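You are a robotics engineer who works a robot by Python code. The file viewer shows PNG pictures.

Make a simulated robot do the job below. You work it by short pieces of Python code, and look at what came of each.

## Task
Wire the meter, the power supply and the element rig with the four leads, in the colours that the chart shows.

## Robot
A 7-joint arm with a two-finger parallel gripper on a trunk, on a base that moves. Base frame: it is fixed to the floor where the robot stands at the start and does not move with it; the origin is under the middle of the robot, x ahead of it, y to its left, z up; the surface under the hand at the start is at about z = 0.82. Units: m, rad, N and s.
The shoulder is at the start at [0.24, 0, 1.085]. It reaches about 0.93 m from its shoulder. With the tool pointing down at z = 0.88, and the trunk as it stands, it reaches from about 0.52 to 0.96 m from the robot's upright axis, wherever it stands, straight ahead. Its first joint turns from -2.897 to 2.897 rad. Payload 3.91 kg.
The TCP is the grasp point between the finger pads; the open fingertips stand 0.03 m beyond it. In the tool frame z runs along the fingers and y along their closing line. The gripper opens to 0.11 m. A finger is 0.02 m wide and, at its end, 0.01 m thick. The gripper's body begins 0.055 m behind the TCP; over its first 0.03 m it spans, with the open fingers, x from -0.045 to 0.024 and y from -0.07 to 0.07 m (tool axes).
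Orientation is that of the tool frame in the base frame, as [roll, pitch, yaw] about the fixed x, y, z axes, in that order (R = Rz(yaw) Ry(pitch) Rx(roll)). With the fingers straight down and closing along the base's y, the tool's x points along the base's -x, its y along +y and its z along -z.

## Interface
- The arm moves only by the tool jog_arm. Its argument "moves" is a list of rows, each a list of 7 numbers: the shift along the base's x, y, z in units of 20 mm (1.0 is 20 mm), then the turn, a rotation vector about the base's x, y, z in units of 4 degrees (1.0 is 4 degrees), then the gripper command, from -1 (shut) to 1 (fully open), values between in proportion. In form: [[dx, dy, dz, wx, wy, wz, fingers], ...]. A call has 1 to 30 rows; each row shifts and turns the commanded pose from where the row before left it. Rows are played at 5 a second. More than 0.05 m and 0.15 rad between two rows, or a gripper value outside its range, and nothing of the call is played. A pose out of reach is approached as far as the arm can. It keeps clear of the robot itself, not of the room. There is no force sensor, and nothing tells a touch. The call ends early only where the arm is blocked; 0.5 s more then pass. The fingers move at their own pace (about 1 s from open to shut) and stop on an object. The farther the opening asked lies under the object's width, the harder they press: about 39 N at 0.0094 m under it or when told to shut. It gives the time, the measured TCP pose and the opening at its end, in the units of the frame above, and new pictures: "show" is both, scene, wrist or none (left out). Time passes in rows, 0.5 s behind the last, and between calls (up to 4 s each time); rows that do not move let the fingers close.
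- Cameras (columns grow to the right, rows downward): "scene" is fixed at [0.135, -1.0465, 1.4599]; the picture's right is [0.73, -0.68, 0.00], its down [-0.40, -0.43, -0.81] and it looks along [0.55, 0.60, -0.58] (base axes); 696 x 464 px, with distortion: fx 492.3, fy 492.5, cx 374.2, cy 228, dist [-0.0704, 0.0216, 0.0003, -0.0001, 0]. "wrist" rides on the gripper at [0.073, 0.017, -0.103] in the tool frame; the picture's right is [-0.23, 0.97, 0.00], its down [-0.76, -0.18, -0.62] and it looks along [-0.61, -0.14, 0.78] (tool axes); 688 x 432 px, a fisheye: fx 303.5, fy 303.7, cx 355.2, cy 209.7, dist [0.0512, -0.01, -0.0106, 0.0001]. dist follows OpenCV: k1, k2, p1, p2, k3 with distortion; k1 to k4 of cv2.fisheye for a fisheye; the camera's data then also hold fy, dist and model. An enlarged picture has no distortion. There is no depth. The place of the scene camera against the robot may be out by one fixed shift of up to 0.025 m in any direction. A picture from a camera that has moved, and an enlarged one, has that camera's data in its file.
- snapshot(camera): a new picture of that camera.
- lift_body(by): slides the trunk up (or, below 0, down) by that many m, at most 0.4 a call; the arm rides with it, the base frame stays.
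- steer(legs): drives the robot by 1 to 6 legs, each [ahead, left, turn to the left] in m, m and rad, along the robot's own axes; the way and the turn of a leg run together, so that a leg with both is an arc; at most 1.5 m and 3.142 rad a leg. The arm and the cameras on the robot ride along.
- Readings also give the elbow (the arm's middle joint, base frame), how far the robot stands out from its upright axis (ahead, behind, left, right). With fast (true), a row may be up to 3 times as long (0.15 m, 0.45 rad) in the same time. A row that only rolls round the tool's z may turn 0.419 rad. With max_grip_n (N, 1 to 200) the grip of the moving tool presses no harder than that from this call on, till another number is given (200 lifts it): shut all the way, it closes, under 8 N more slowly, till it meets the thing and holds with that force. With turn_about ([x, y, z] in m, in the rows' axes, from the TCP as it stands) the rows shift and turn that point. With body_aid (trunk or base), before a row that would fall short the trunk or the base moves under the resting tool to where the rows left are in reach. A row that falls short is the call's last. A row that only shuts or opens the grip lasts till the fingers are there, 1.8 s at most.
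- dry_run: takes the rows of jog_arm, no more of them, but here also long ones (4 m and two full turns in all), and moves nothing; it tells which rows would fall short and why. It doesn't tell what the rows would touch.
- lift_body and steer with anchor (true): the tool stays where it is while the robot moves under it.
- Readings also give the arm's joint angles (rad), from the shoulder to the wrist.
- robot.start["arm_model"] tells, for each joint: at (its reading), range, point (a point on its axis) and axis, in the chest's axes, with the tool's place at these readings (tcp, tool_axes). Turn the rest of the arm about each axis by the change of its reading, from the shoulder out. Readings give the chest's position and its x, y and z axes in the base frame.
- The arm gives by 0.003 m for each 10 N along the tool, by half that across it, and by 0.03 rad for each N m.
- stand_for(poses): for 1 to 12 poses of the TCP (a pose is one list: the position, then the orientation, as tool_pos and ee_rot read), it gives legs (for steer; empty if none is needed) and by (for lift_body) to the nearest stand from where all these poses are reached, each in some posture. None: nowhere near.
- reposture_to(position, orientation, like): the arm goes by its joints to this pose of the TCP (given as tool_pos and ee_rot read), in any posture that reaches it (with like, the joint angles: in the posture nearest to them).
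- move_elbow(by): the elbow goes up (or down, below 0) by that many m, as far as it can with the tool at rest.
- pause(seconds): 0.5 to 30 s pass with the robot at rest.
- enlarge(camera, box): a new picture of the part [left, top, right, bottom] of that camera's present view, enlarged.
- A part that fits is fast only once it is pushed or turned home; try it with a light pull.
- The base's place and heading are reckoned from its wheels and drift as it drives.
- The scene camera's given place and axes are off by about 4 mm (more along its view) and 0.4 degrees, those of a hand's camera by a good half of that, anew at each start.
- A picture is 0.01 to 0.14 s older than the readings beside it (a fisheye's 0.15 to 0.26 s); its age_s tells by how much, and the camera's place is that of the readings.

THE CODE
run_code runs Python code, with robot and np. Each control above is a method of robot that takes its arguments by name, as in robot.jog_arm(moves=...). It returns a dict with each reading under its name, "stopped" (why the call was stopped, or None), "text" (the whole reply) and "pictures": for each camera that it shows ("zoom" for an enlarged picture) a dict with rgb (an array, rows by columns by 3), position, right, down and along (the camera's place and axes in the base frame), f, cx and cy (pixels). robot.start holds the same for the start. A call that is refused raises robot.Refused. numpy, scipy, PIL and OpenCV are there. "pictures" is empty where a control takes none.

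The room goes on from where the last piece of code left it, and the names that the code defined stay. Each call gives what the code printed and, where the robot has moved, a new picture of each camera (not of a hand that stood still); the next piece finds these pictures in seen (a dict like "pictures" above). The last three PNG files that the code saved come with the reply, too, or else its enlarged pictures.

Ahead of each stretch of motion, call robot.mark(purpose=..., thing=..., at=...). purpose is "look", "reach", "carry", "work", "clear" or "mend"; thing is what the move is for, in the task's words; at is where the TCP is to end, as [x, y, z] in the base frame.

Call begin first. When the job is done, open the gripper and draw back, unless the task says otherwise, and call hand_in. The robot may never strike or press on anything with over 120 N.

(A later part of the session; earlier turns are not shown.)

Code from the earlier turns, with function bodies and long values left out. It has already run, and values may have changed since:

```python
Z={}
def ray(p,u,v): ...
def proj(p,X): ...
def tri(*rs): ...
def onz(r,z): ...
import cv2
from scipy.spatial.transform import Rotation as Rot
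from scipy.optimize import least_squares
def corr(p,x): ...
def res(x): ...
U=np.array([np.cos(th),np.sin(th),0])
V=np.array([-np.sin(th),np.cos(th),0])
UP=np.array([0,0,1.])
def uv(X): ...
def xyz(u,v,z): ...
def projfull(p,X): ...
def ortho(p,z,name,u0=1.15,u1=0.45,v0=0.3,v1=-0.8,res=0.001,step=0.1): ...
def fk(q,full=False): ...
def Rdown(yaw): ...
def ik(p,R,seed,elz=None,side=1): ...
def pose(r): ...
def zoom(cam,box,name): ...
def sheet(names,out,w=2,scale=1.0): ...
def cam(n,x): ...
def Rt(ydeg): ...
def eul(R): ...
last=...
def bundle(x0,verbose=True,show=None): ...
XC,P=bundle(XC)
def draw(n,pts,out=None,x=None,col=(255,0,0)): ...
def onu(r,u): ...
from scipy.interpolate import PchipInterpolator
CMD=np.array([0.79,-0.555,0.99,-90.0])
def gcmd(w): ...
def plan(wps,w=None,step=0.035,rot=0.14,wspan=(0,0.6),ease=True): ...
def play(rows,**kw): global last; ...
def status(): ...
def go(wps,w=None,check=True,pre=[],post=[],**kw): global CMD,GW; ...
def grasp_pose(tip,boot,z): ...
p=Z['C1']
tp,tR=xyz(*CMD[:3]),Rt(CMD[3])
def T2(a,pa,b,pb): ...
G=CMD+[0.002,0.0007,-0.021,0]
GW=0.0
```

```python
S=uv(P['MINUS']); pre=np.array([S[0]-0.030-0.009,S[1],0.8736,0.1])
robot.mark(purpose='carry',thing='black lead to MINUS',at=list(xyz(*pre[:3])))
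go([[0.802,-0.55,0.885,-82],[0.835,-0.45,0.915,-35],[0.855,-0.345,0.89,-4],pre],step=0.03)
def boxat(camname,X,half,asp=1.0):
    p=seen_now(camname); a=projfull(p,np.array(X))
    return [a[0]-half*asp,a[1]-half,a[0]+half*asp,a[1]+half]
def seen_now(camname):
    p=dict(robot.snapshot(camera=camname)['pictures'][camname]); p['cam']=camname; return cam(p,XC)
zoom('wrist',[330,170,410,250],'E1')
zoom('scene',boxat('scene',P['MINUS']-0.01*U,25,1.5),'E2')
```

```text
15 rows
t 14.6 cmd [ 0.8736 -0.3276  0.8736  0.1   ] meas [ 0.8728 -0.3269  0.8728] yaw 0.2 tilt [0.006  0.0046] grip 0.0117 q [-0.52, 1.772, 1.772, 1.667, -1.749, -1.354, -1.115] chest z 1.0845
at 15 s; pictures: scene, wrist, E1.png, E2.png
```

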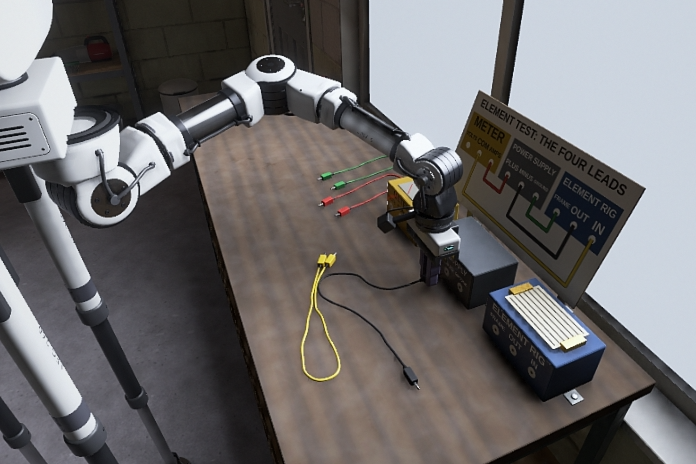

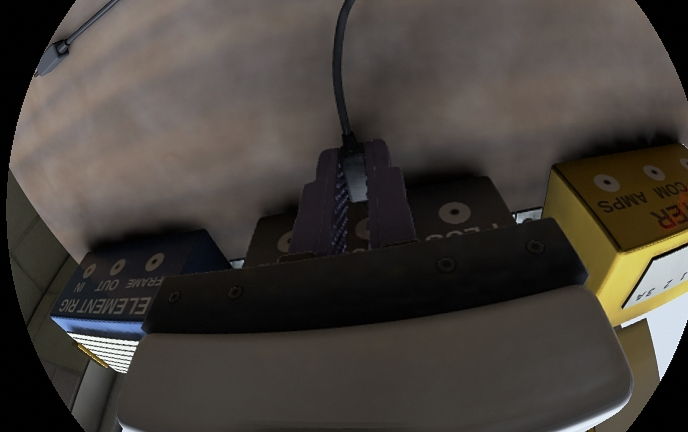

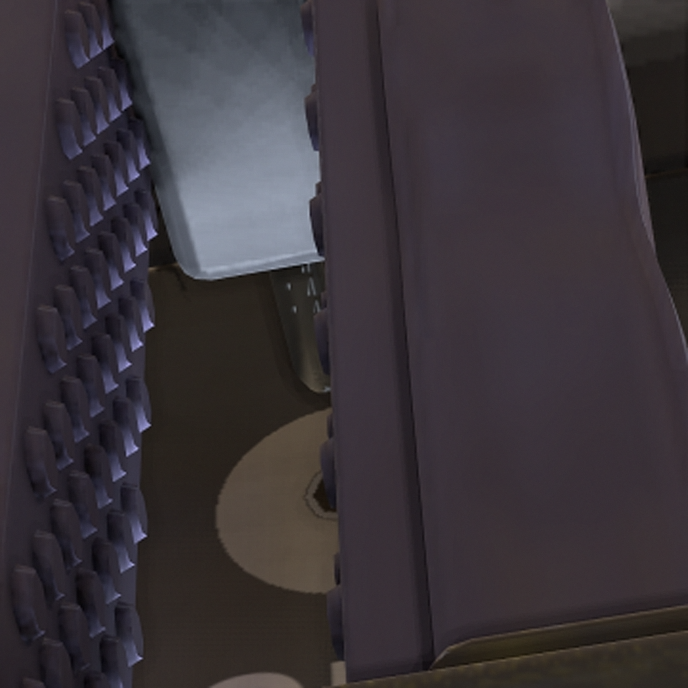

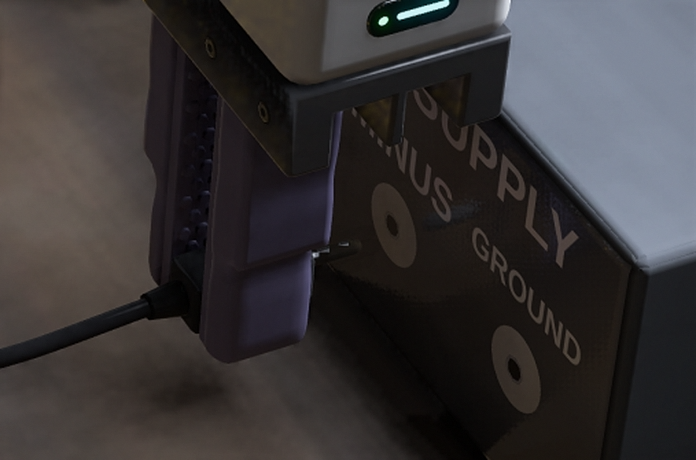

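```python
def crop(n,box,k=4,gain=None,pts=(),curves=()):
    im=Z[n]['rgb'][box[1]:box[3],box[0]:box[2]].astype(np.float32)
    im=cv2.resize(im,None,fx=k,fy=k,interpolation=cv2.INTER_CUBIC)
    g=gain or 235/np.percentile(im,99)
    im=np.clip(255*(np.clip(im*g,0,255)/255)**0.8,0,255).astype(np.uint8)
    f=lambda a:((np.array(a)-box[:2]+0.5)*k-0.5)
    for c_,col in curves: cv2.polylines(im,[np.round(f(c_)*16).astype(np.int32)],False,col,1,cv2.LINE_AA,4)
    for a in pts: cv2.drawMarker(im,tuple(int(round(b)) for b in f(a)),(255,0,0),cv2.MARKER_CROSS,11,1)
    for x in range((box[0]//20+1)*20,box[2],20):
        X=int(f((x,0))[0]); cv2.line(im,(X,0),(X,8),(255,255,0)); cv2.putText(im,str(x),(X-12,20),0,0.35,(255,255,0))
    for y in range((box[1]//20+1)*20,box[3],20):
        Y=int(f((0,y))[1]); cv2.line(im,(0,Y),(8,Y),(255,255,0)); cv2.putText(im,str(y),(10,Y+4),0,0.35,(255,255,0))
    Z[n+'_']={'rgb':im}
crop('E1',[190,240,400,610],2,gain=2.2);crop('E2',[290,170,440,290],5,gain=2.5)
sheet(['E1_','E2_'],'s1')
tip,e1=T2('E1',(323,392),'E2',(361,245)); so,e2=T2('E1',(333,493),'E2',(393.5,226)); print(uv(tip),e1,uv(so),e2,uv(so-tip))
print(proj(cam('E1',XC),P['MINUS']),proj(cam('E2',XC),P['MINUS']))
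```

```text
[ 0.9054 -0.3278  0.8461] 0.3 [ 0.9122 -0.3285  0.849 ] 0.5 [ 0.0068 -0.0007  0.003 ]
[348.8601 494.6352] [392.0206 225.3053]
at 15 s; pictures: s1.png
```

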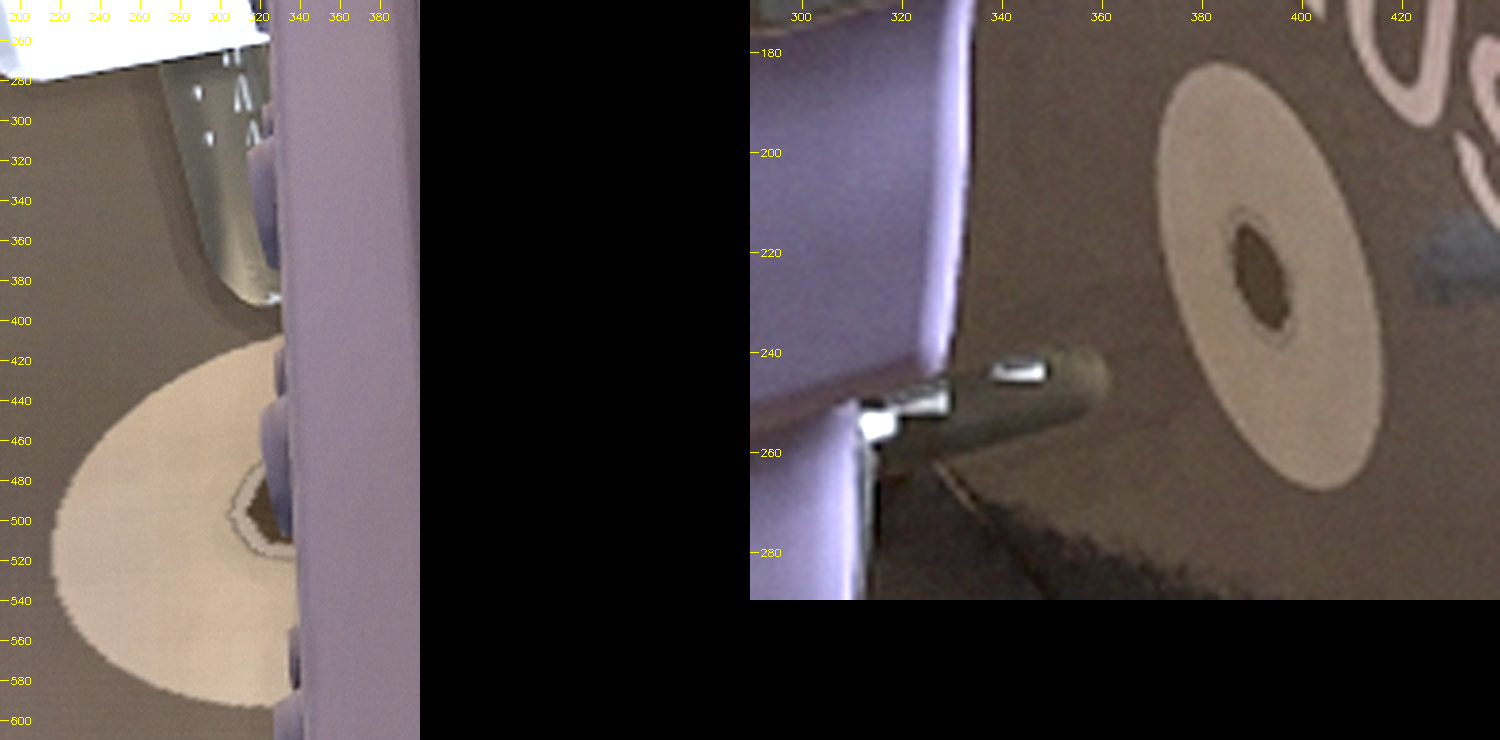

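```python
from scipy.ndimage import map_coordinates, gaussian_filter
def projn(c,X):
    d=np.asarray(X)-c['position']; z=d@c['along']
    return np.stack([c['cx']+c['f']*(d@c['right'])/z,c['cy']+c['f']*(d@c['down'])/z],-1)
ANG=np.linspace(0,2*np.pi,120,endpoint=False)
def ringpts(X,r): return X+r*(np.cos(ANG)[:,None]*V+np.sin(ANG)[:,None]*UP)
RR=0.010
def fit_ring(n,X0,rng=0.004,fixr=False):
    c=cam(n,XC); g=gaussian_filter(np.log(Z[n]['rgb'].astype(float)+8)[...,2],1.0)
    def samp(X): 
        a=projn(c,X); return map_coordinates(g,[a[:,1],a[:,0]],order=1,mode='nearest')
    def score(X,r,e): return np.sum(np.clip(samp(ringpts(X,r-e))-samp(ringpts(X,r+e)),0,0.25))
    best=max(((score(X0+a*V+b*UP,RR,0.0005),a,b) for a in np.arange(-rng,rng,0.0003) for b in np.arange(-rng,rng,0.0003)))
    X=X0+best[1]*V+best[2]*UP
    rs=np.linspace(RR-0.001,RR+0.001,41); prof=np.stack([samp(ringpts(X,r)) for r in rs],1)
    gr=-np.gradient(prof,axis=1); j=gr.argmax(1); st=prof[:,:6].mean(1)-prof[:,-6:].mean(1)
    ok=(j>3)&(j<37)&(st>0.15); E=np.stack([np.cos(ANG)*rs[j],np.sin(ANG)*rs[j]],1)[ok]
    s=least_squares(lambda x:np.r_[np.hypot(E[:,0]-x[0],E[:,1]-x[1])-x[2],(x[2]-RR)*(30 if fixr else 0.01)],[0,0,RR],loss='cauchy',f_scale=0.00008)
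    X=X+s.x[0]*V+s.x[1]*UP
    return projn(c,X),X,s.x[2],int(ok.sum())
a2=fit_ring('E2',P['MINUS']); print(a2)
print(fit_ring('E2',P['GROUND'])); print(fit_ring('C3',P['OUT'])); print(fit_ring('z5',P['MINUS']))
RR=float(np.round(a2[2],4))
a1=fit_ring('E1',P['MINUS'],fixr=True); print(a1)
so,e2=T2('E1',a1[0],'E2',a2[0]); tip,e1=T2('E1',(322,371),'E2',(354.5,246.5)); print(uv(so),e2,uv(tip),e1,uv(so-tip))
def pincurves(n,Xc,d,r=0.0018):
    c=cam(n,XC); w=Xc-c['position']; w/=np.linalg.norm(w); s=np.cross(w,d); s/=np.linalg.norm(s); t=np.cross(s,w)
    a=np.linspace(0,np.pi,20); pts=[Xc-0.013*d+r*s]+[Xc+r*(np.cos(b)*s+np.sin(b)*t) for b in a]+[Xc-0.013*d-r*s]
    return [(projn(c,np.array(pts)),(255,0,0)),(projn(c,np.array([Xc-0.013*d,Xc,Xc+0.012*d])),(0,255,255))]
for n,bx,k in(('E1',[190,240,400,610],2),('E2',[290,170,440,290],5)):
    crop(n,bx,k,gain=2.2,curves=pincurves(n,tip,U)+[(projn(cam(n,XC),ringpts(so,RR)),(0,255,0)),(projn(cam(n,XC),ringpts(so,0.0022)),(0,255,0))])
sheet(['E1_','E2_'],'s1')
```

```text
(array([393.5709, 225.4375]), array([ 0.7466, -0.619 ,  0.849 ]), np.float64(0.009258284690528635), 60)
(array([514.8962, 368.0262]), array([ 0.7306, -0.6637,  0.849 ]), np.float64(0.009324512068363018), 65)
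(array([242.7223, 415.0887]), array([ 0.6763, -0.8156,  0.8463]), np.float64(0.009013146545285589), 50)
(array([263.7475, 222.2522]), array([ 0.7467, -0.6187,  0.849 ]), np.float64(0.009300088461940196), 63)
(array([350.7778, 493.2887]), array([ 0.7469, -0.6183,  0.8485]), np.float64(0.00925252512387802), 58)
[ 0.913  -0.3274  0.8483] 0.2 [ 0.904  -0.3275  0.8458] 0.1 [0.009  0.0001 0.0024]
at 15 s; pictures: s1.png
```

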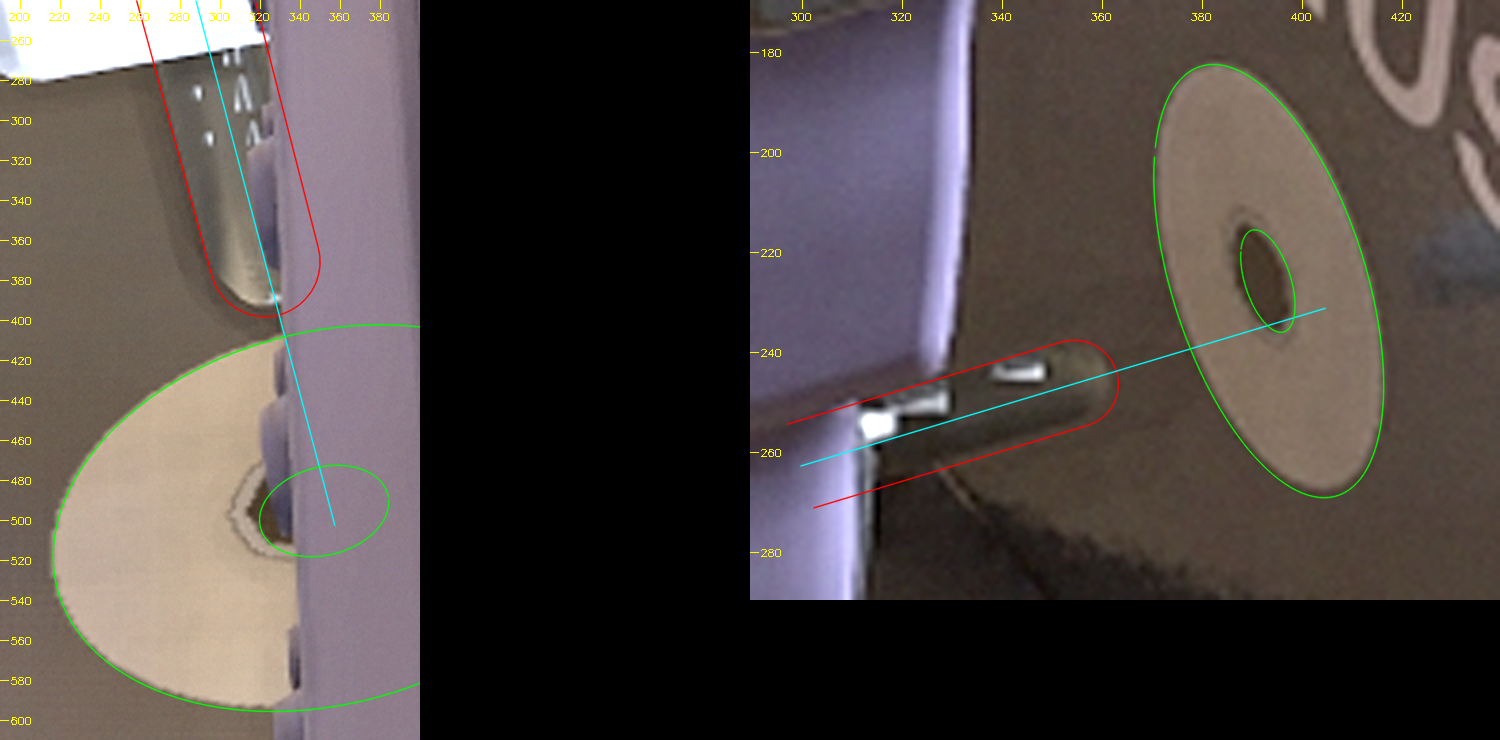

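```python
RR=0.009
G=CMD+[0.006,-0.0002,0.0024,0]
robot.mark(purpose='work',thing='black lead into MINUS',at=list(xyz(*G[:3])))
go([G],step=0.004)
def look(tag,sock):
    zoom('wrist',[330,170,410,250],tag+'1')
    zoom('scene',boxat('scene',P[sock]-0.01*U,25,1.5),tag+'2')
    a1=fit_ring(tag+'1',P[sock],fixr=True,rng=0.003); a2=fit_ring(tag+'2',P[sock],fixr=True,rng=0.003); print(a1,a2)
    return a1,a2
a1,a2=look('G','MINUS')
so,e2=T2('G1',a1[0],'G2',a2[0]); print(uv(so),e2)
tipg=tip+xyz(0.006,-0.0002,0.0024)
def overlay(tag,tip,so,d=U):
    for n,k,hw in((tag+'1',2,(130,170)),(tag+'2',5,(75,65))):
        a=projn(cam(n,XC),(tip+so)/2).astype(int); bx=[max(0,a[0]-hw[0]),max(0,a[1]-hw[1]),a[0]+hw[0],a[1]+hw[1]]
        crop(n,bx,k,curves=pincurves(n,tip,d)+[(projn(cam(n,XC),ringpts(so,RR)),(0,255,0)),(projn(cam(n,XC),ringpts(so,0.0022)),(0,255,0))])
    sheet([tag+'1_',tag+'2_'],'s1')
overlay('G',tipg,so)
```

```text
3 rows
t 15.6 cmd [ 0.8796 -0.3278  0.876   0.1   ] meas [ 0.8799 -0.3286  0.8762] yaw 0.1 tilt [0.006  0.0026] grip 0.0117 q [-0.51, 1.768, 1.768, 1.641, -1.752, -1.363, -1.098] chest z 1.0845
(array([336.0135, 404.0241]), array([ 0.7467, -0.6187,  0.8495]), np.float64(0.009000242758031464), 59) (array([393.2793, 224.8153]), array([ 0.7467, -0.6189,  0.8491]), np.float64(0.00912342685732001), 114)
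[ 0.9128 -0.3279  0.8491] 0.3
at 16 s; pictures: scene, wrist, G1.png, G2.png, s1.png
```

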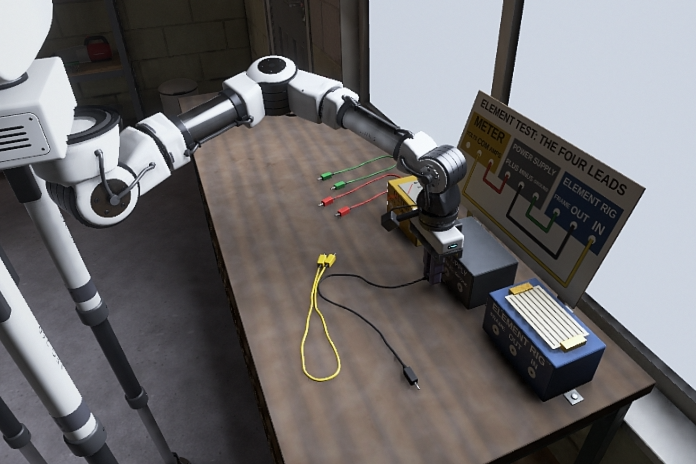

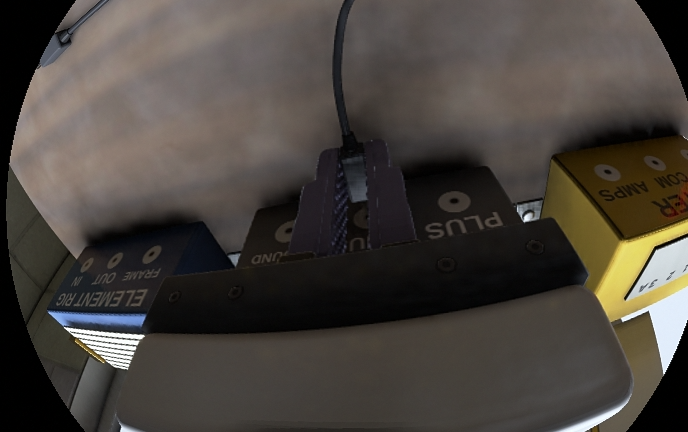

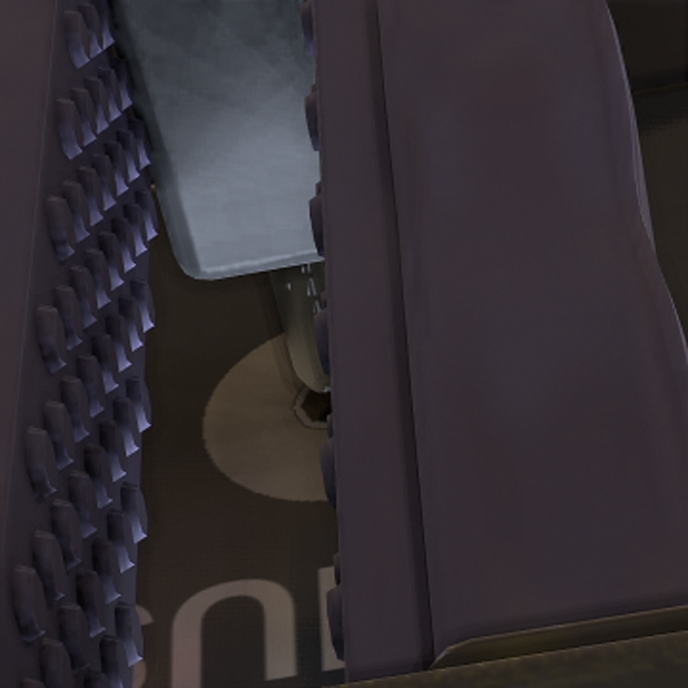

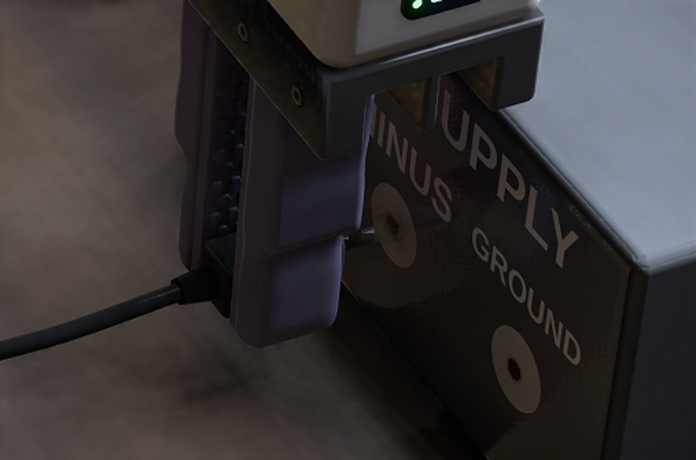

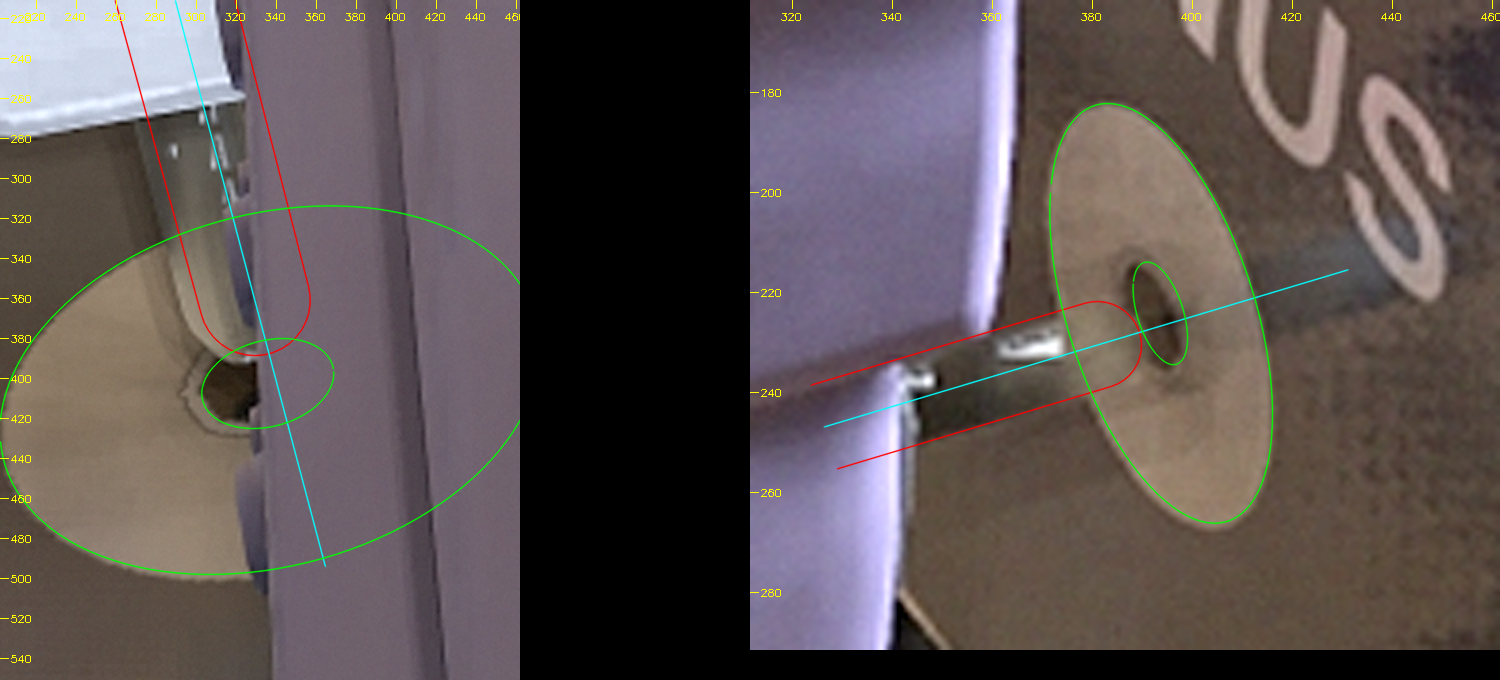

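```python
tip,e1=T2('G1',(322,371),'G2',(384,231.5)); print(uv(tip),e1,uv(so-tip))
overlay('G',tip,so)
```

```text
[ 0.9104 -0.3283  0.8484] 0.3 [0.0024 0.0004 0.0007]
at 16 s; pictures: s1.png
```

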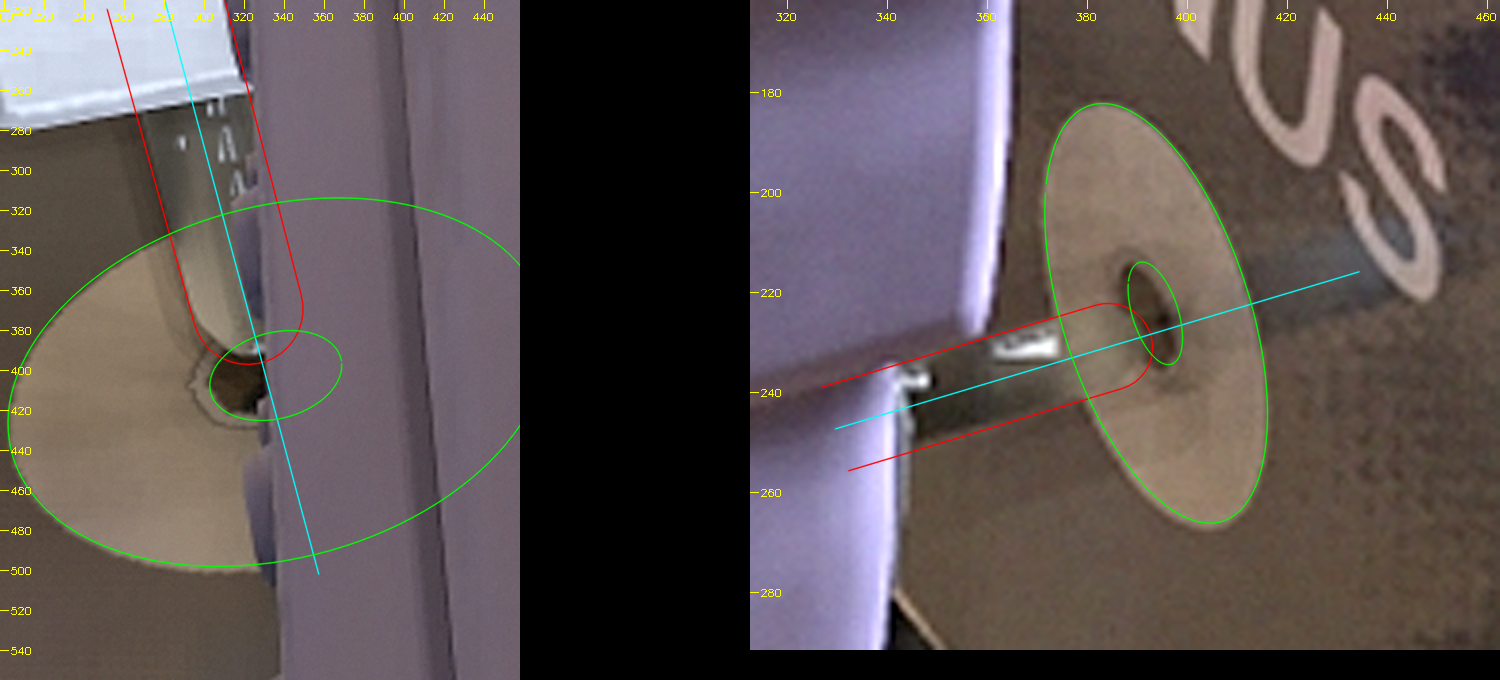

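```python
G=CMD+[0.0155,0.0003,0.0006,0]
robot.mark(purpose='work',thing='black lead into MINUS',at=list(xyz(*G[:3])))
go([CMD+[0.001,0.0003,0.0006,0],G],step=0.003)
zoom('wrist',[330,150,410,230],'H1')
zoom('scene',boxat('scene',P['MINUS']-0.01*U,25,1.5),'H2')
crop('H1',[100,200,450,600],2);crop('H2',[220,130,480,380],3);sheet(['H1_','H2_'],'s1')
```

```text
8 rows
t 17.5 cmd [ 0.8951 -0.3275  0.8766  0.1   ] meas [ 0.8908 -0.3261  0.8756] yaw 0.1 tilt [-0.011   0.0046] grip 0.0117 q [-0.489, 1.756, 1.766, 1.581, -1.763, -1.388, -1.061] chest z 1.0845
at 18 s; pictures: scene, wrist, H1.png, H2.png, s1.png
```

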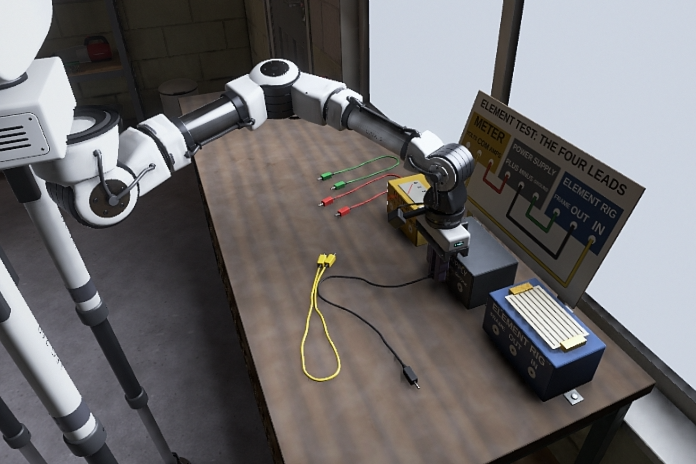

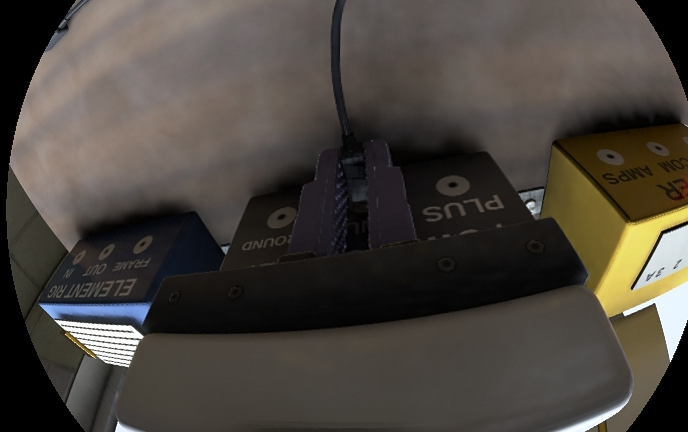

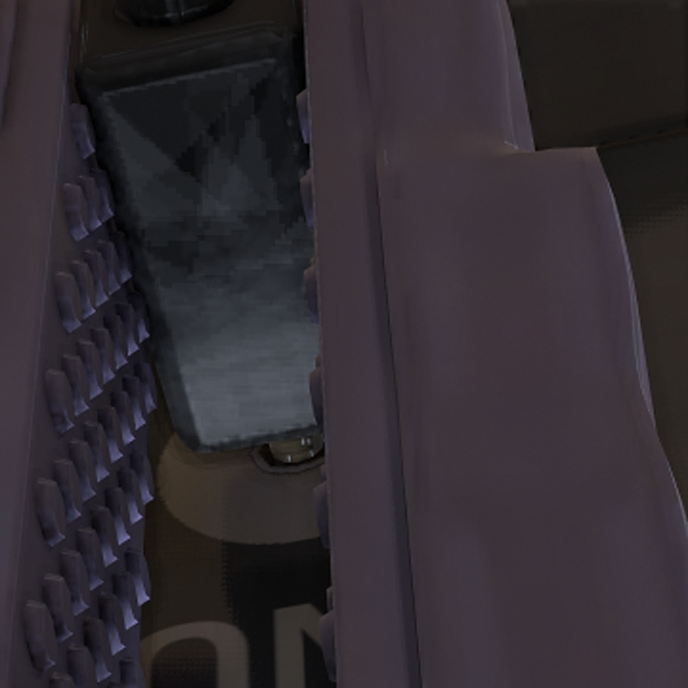

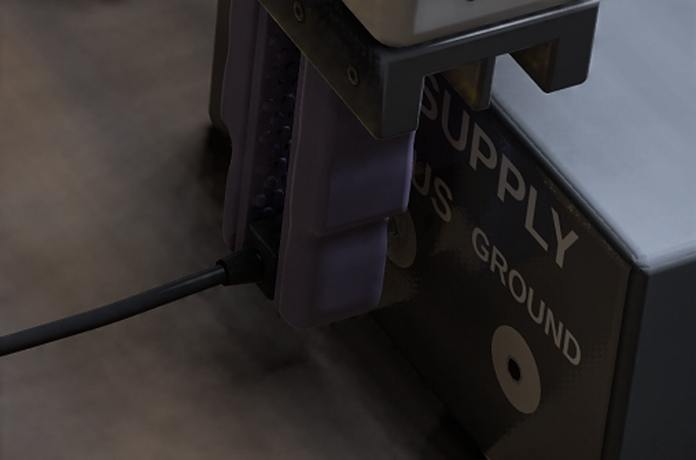

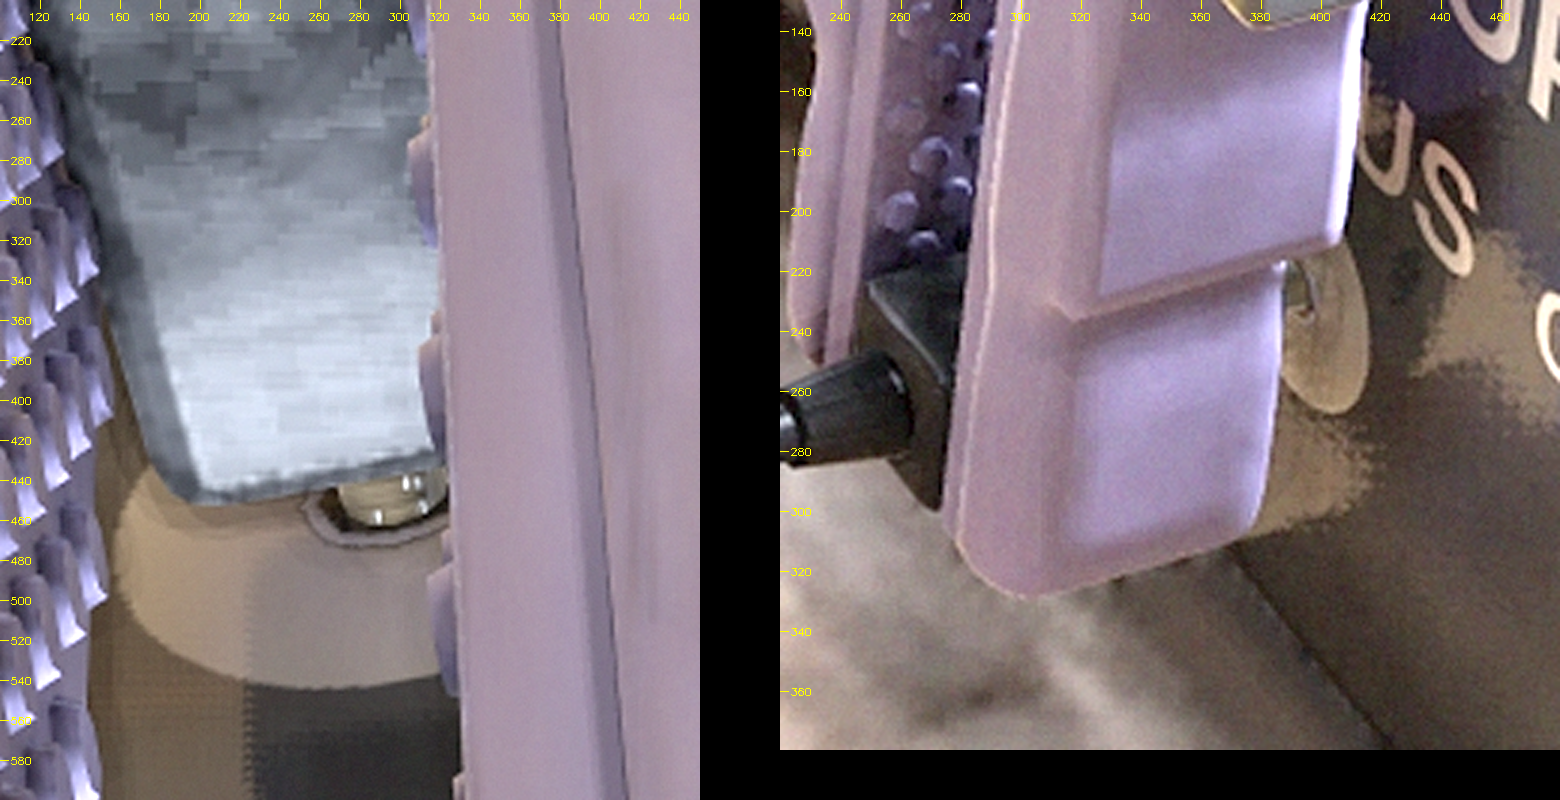

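```python
def gap(tag,sock):
    zoom('wrist',[330,150,410,230],tag+'1')
    zoom('scene',boxat('scene',P[sock]-0.01*U,25,1.5),tag+'2')
    crop(tag+'1',[100,200,450,600],2);crop(tag+'2',[220,130,480,380],3);sheet([tag+'1_',tag+'2_'],'s1')
    import os
    for n in '12': os.remove(tag+n+'.png')
    c=Z[tag+'1']; M=np.stack([c['right'],c['down'],c['along']],1); Rtool=M@HE_R.T
    print('tcp from cam',uv(c['position']-Rtool@HE_p),'tilt',uv(Rtool[:,2])[:2])
HE_p=np.array([0.0738,0.0164,-0.1031]); HE_R=Rot.from_matrix(np.array([[-0.2278,0.9737,0.],[-0.7617,-0.1785,-0.6227],[-0.6064,-0.1415,0.7824]]).T).as_matrix()
for n in('E1','G1','H1'):
    c=Z[n]; M=np.stack([c['right'],c['down'],c['along']],1); Rtool=M@HE_R.T
    print(n,'tcp from cam',uv(c['position']-Rtool@HE_p),'tilt',uv(Rtool[:,2])[:2])
G=CMD+[0.004,0,0,0]
robot.mark(purpose='work',thing='black lead into MINUS',at=list(xyz(*G[:3])))
go([G],step=0.002)
gap('I','MINUS')
```

```text
E1 tcp from cam [ 0.8725 -0.3282  0.8727] tilt [0.0058 0.0022]
G1 tcp from cam [ 0.8796 -0.3291  0.8746] tilt [0.0059 0.0022]
H1 tcp from cam [ 0.8915 -0.3272  0.8759] tilt [-0.0094  0.0046]
3 rows
t 18.4 cmd [ 0.8991 -0.3275  0.8766  0.1   ] meas [ 0.8962 -0.3271  0.8752] yaw -0.0 tilt [-0.011   0.0026] grip 0.0117 q [-0.485, 1.751, 1.765, 1.564, -1.763, -1.389, -1.049] chest z 1.0845
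tcp from cam [ 0.8959 -0.3283  0.8752] tilt [-0.0087  0.0038]
at 18 s; pictures: scene, wrist, s1.png
```

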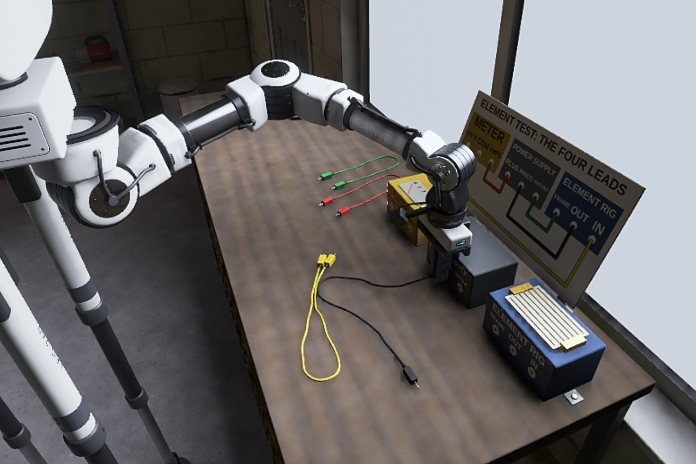

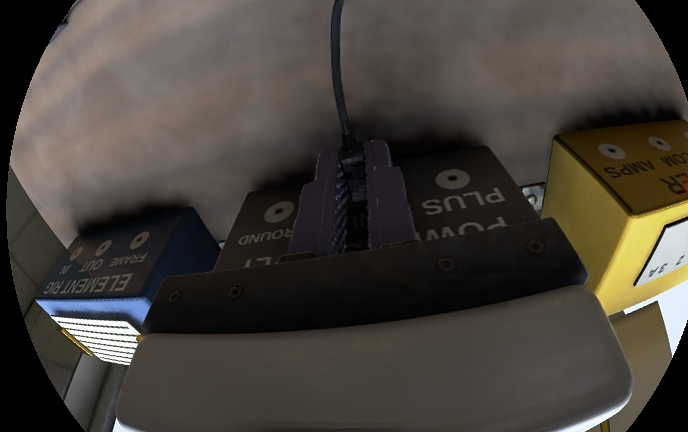

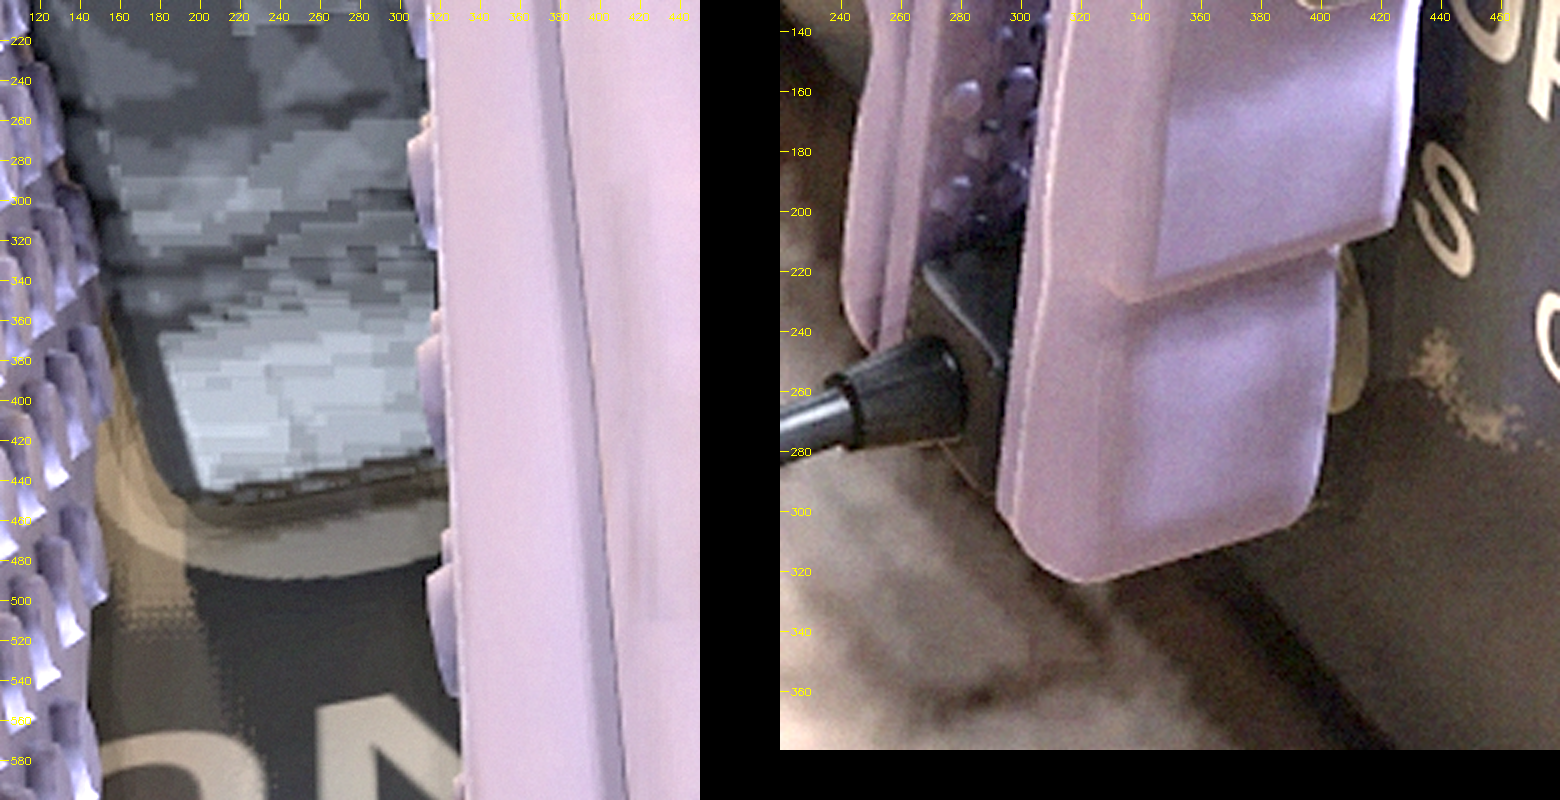

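```python
G=CMD+[0.003,0,0,0]
robot.mark(purpose='work',thing='black lead into MINUS',at=list(xyz(*G[:3])))
go([G],step=0.002)
gap('J','MINUS')
```

```text
3 rows
t 19.0 cmd [ 0.9021 -0.3275  0.8766  0.1   ] meas [ 0.8964 -0.3271  0.8754] yaw 0.1 tilt [-0.013   0.0046] grip 0.0117 q [-0.482, 1.749, 1.765, 1.557, -1.766, -1.395, -1.045] chest z 1.0839
tcp from cam [ 0.896  -0.3275  0.8756] tilt [-0.0143  0.0042]
at 19 s; pictures: scene, wrist, s1.png
```

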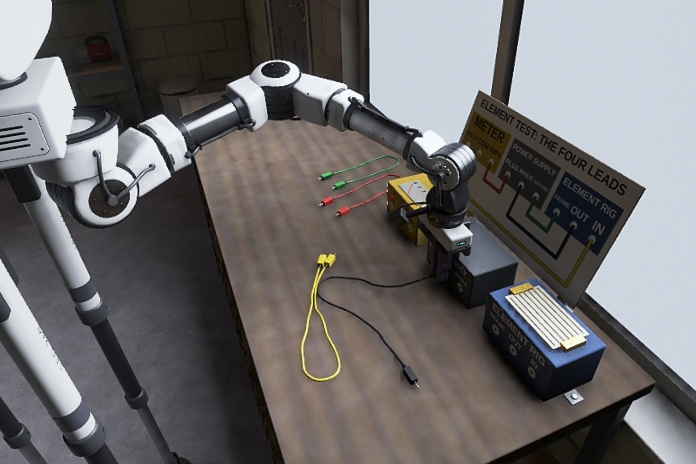

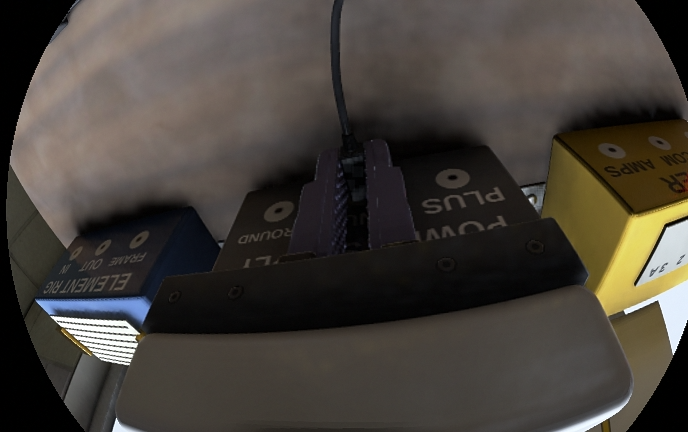

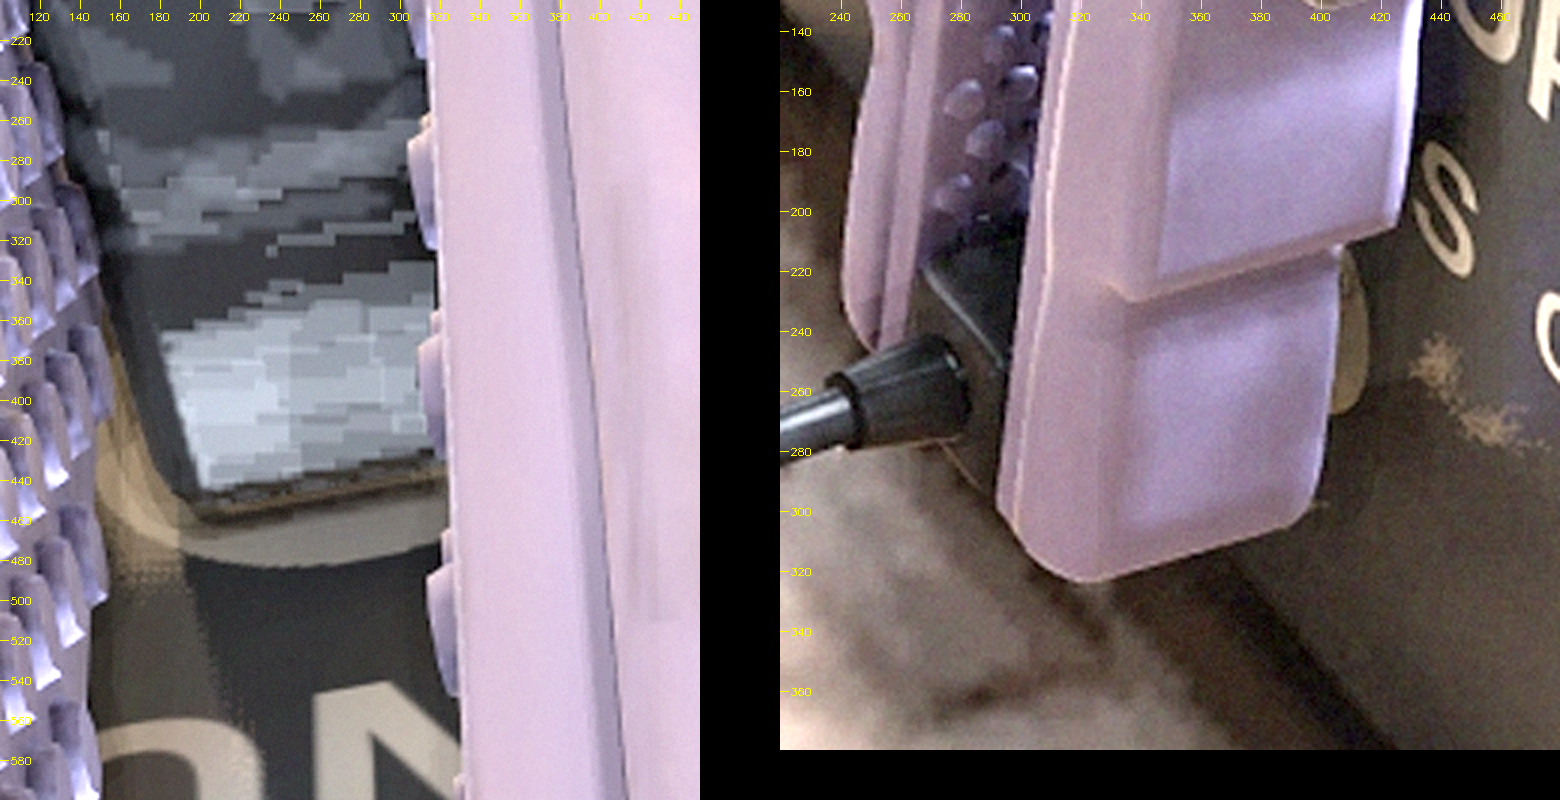

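```python
G=CMD.copy(); G[0]=0.8945
robot.mark(purpose='work',thing='black lead in MINUS, light pull',at=list(xyz(*G[:3])))
go([G],step=0.004)
gap('K','MINUS')
zoom('scene',[370,350,450,405],'K3');zoom('scene',[295,235,365,285],'K4')
sheet(['K3','K4'],'s2')
import os
def rm(*ns):
    for n in ns:
        if os.path.exists(n+'.png'): os.remove(n+'.png')
rm('K3','K4')
```

```text
3 rows
t 19.7 cmd [ 0.8945 -0.3275  0.8766  0.1   ] meas [ 0.8961 -0.3271  0.875 ] yaw 0.3 tilt [-0.001   0.0026] grip 0.0117 q [-0.487, 1.763, 1.772, 1.576, -1.765, -1.375, -1.056] chest z 1.0841
tcp from cam [ 0.8959 -0.3274  0.876 ] tilt [0.0002 0.0037]
at 20 s; pictures: scene, wrist, s1.png, s2.png
```

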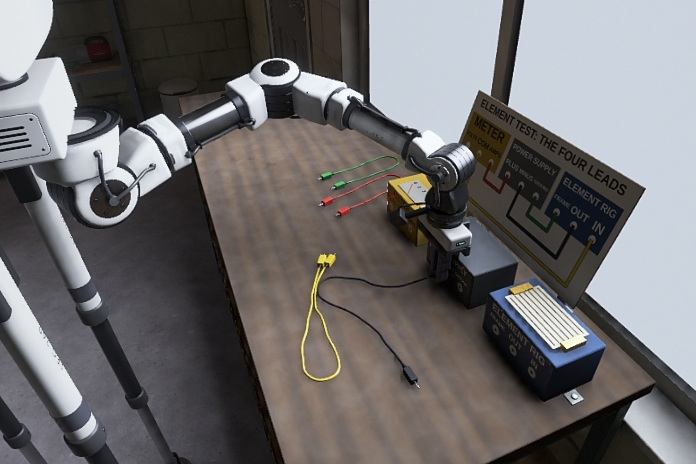

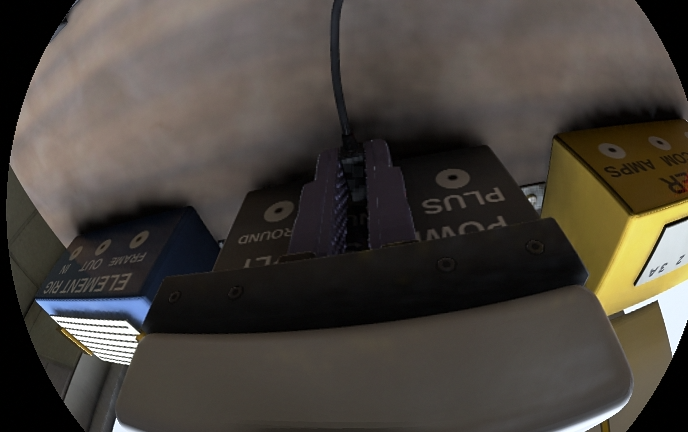

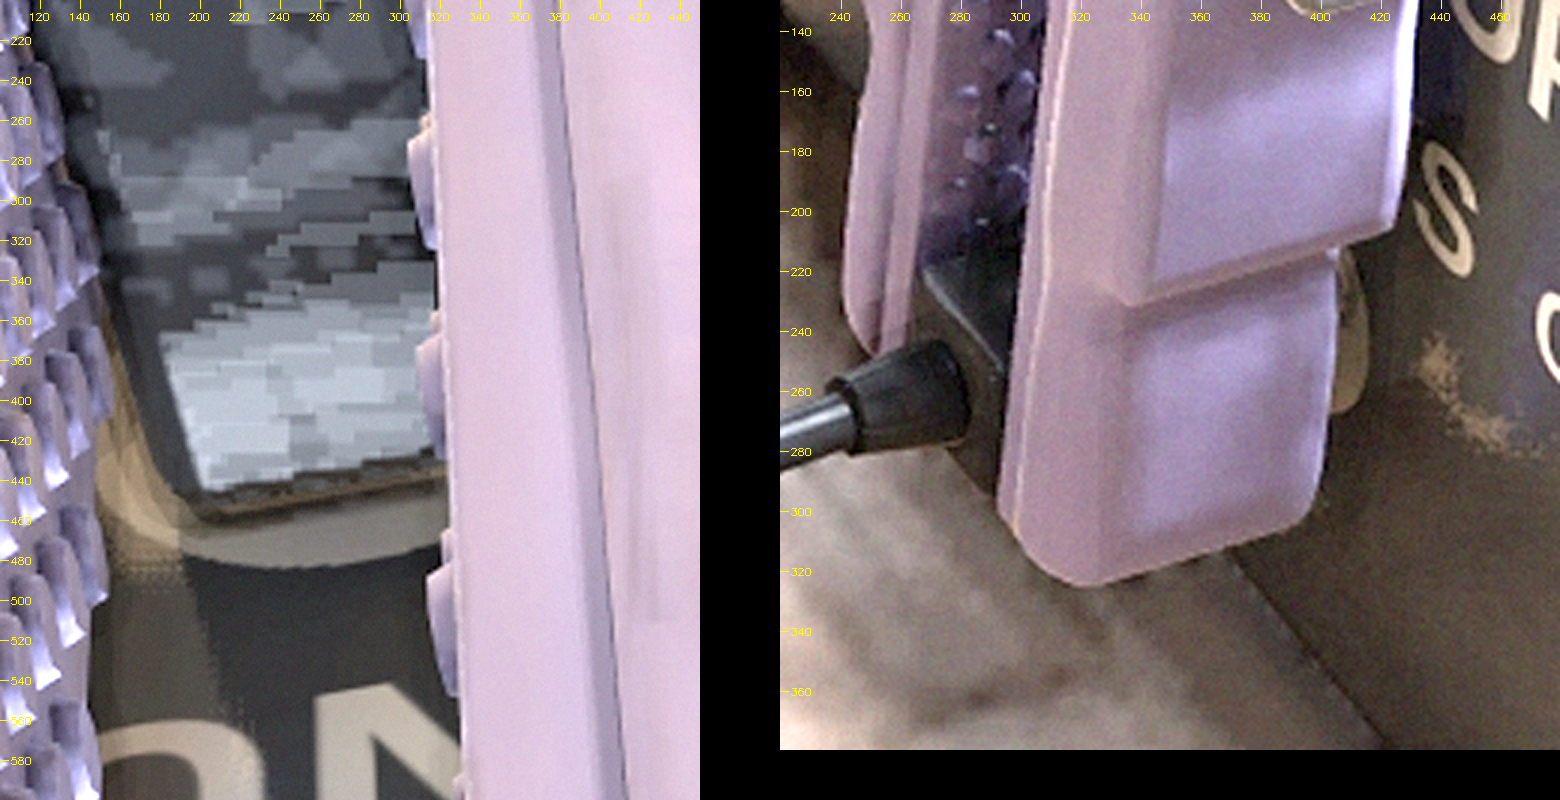

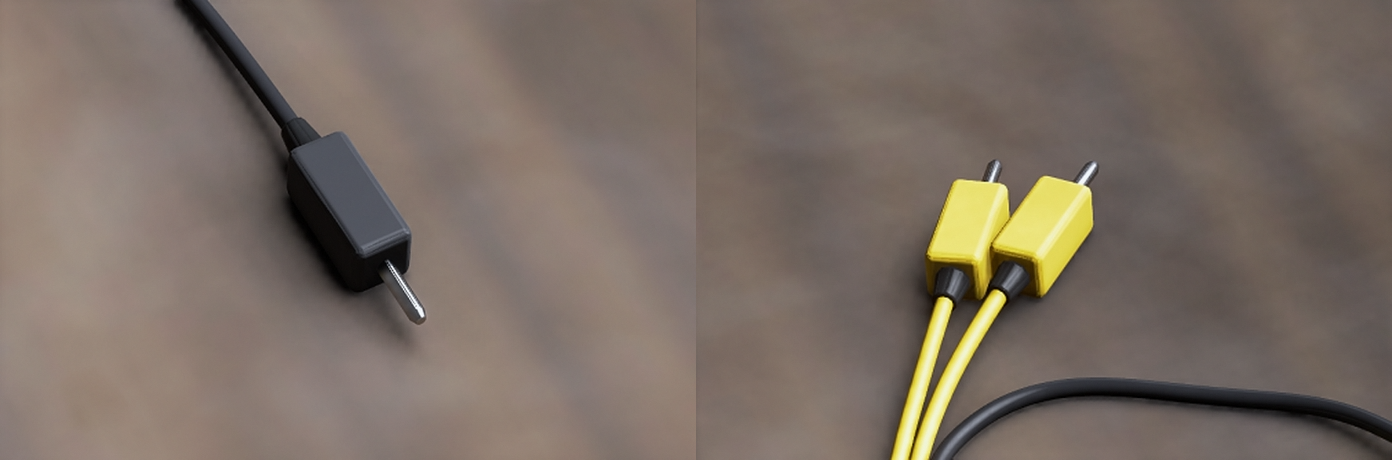

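```python
ZP=0.8236
def onplane(n,pt,z=None): return onz(ray(cam(n,XC),*pt),ZP if z is None else z)
t_,b_=onplane('K3',(423,323)),onplane('K3',(290,122)); print(uv(t_),uv(b_),np.linalg.norm(t_-b_))
G=grasp_pose(t_,b_,0.8486)+[0.002,0.0007,0,0]; print(G)
def release(w=0.036):
    global GW
    GW=w; return [[0,0,0,0,0,0,gcmd(w)]]
robot.mark(purpose='clear',thing='black lead in MINUS',at=list(xyz(CMD[0]-0.005,CMD[1],0.915)))
pre=release()
go([CMD+[-0.001,0,0.02,0],CMD+[-0.012,-0.004,0.045,-3]],pre=pre,ease=False,step=0.025)
robot.mark(purpose='reach',thing='black lead',at=list(xyz(*G[:3])))
go([[0.80,-0.43,0.93,-45],G+[0.003,0.004,0.04,3],G],step=0.035)
zoom('wrist',[300,110,420,230],'L1')
zoom('scene',boxat('scene',P['MINUS']-0.015*U,25,1.5),'L2')
```

```text
[ 0.7518 -0.5265  0.8236] [ 0.7494 -0.4749  0.8236] 0.051602418915431644
[  0.7524  -0.4958   0.8486 -87.4091]
3 rows
t 21.6 cmd [ 0.8825 -0.3315  0.9216 -2.9   ] meas [ 0.8822 -0.3318  0.9207] yaw -2.7 tilt [0.0021 0.0015] grip 0.0358 q [-0.51, 1.819, 1.709, 1.621, -1.812, -1.426, -1.035] chest z 1.0854
14 rows
t 24.9 cmd [  0.7524  -0.4958   0.8486 -87.4091] meas [ 0.7532 -0.4954  0.8491] yaw -87.5 tilt [ 0.0006 -0.001 ] grip 0.0357 q [-0.185, 1.677, 1.73, 1.768, -1.646, -1.395, -0.047] chest z 1.0828
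at 25 s; pictures: scene, wrist, L1.png, L2.png
```

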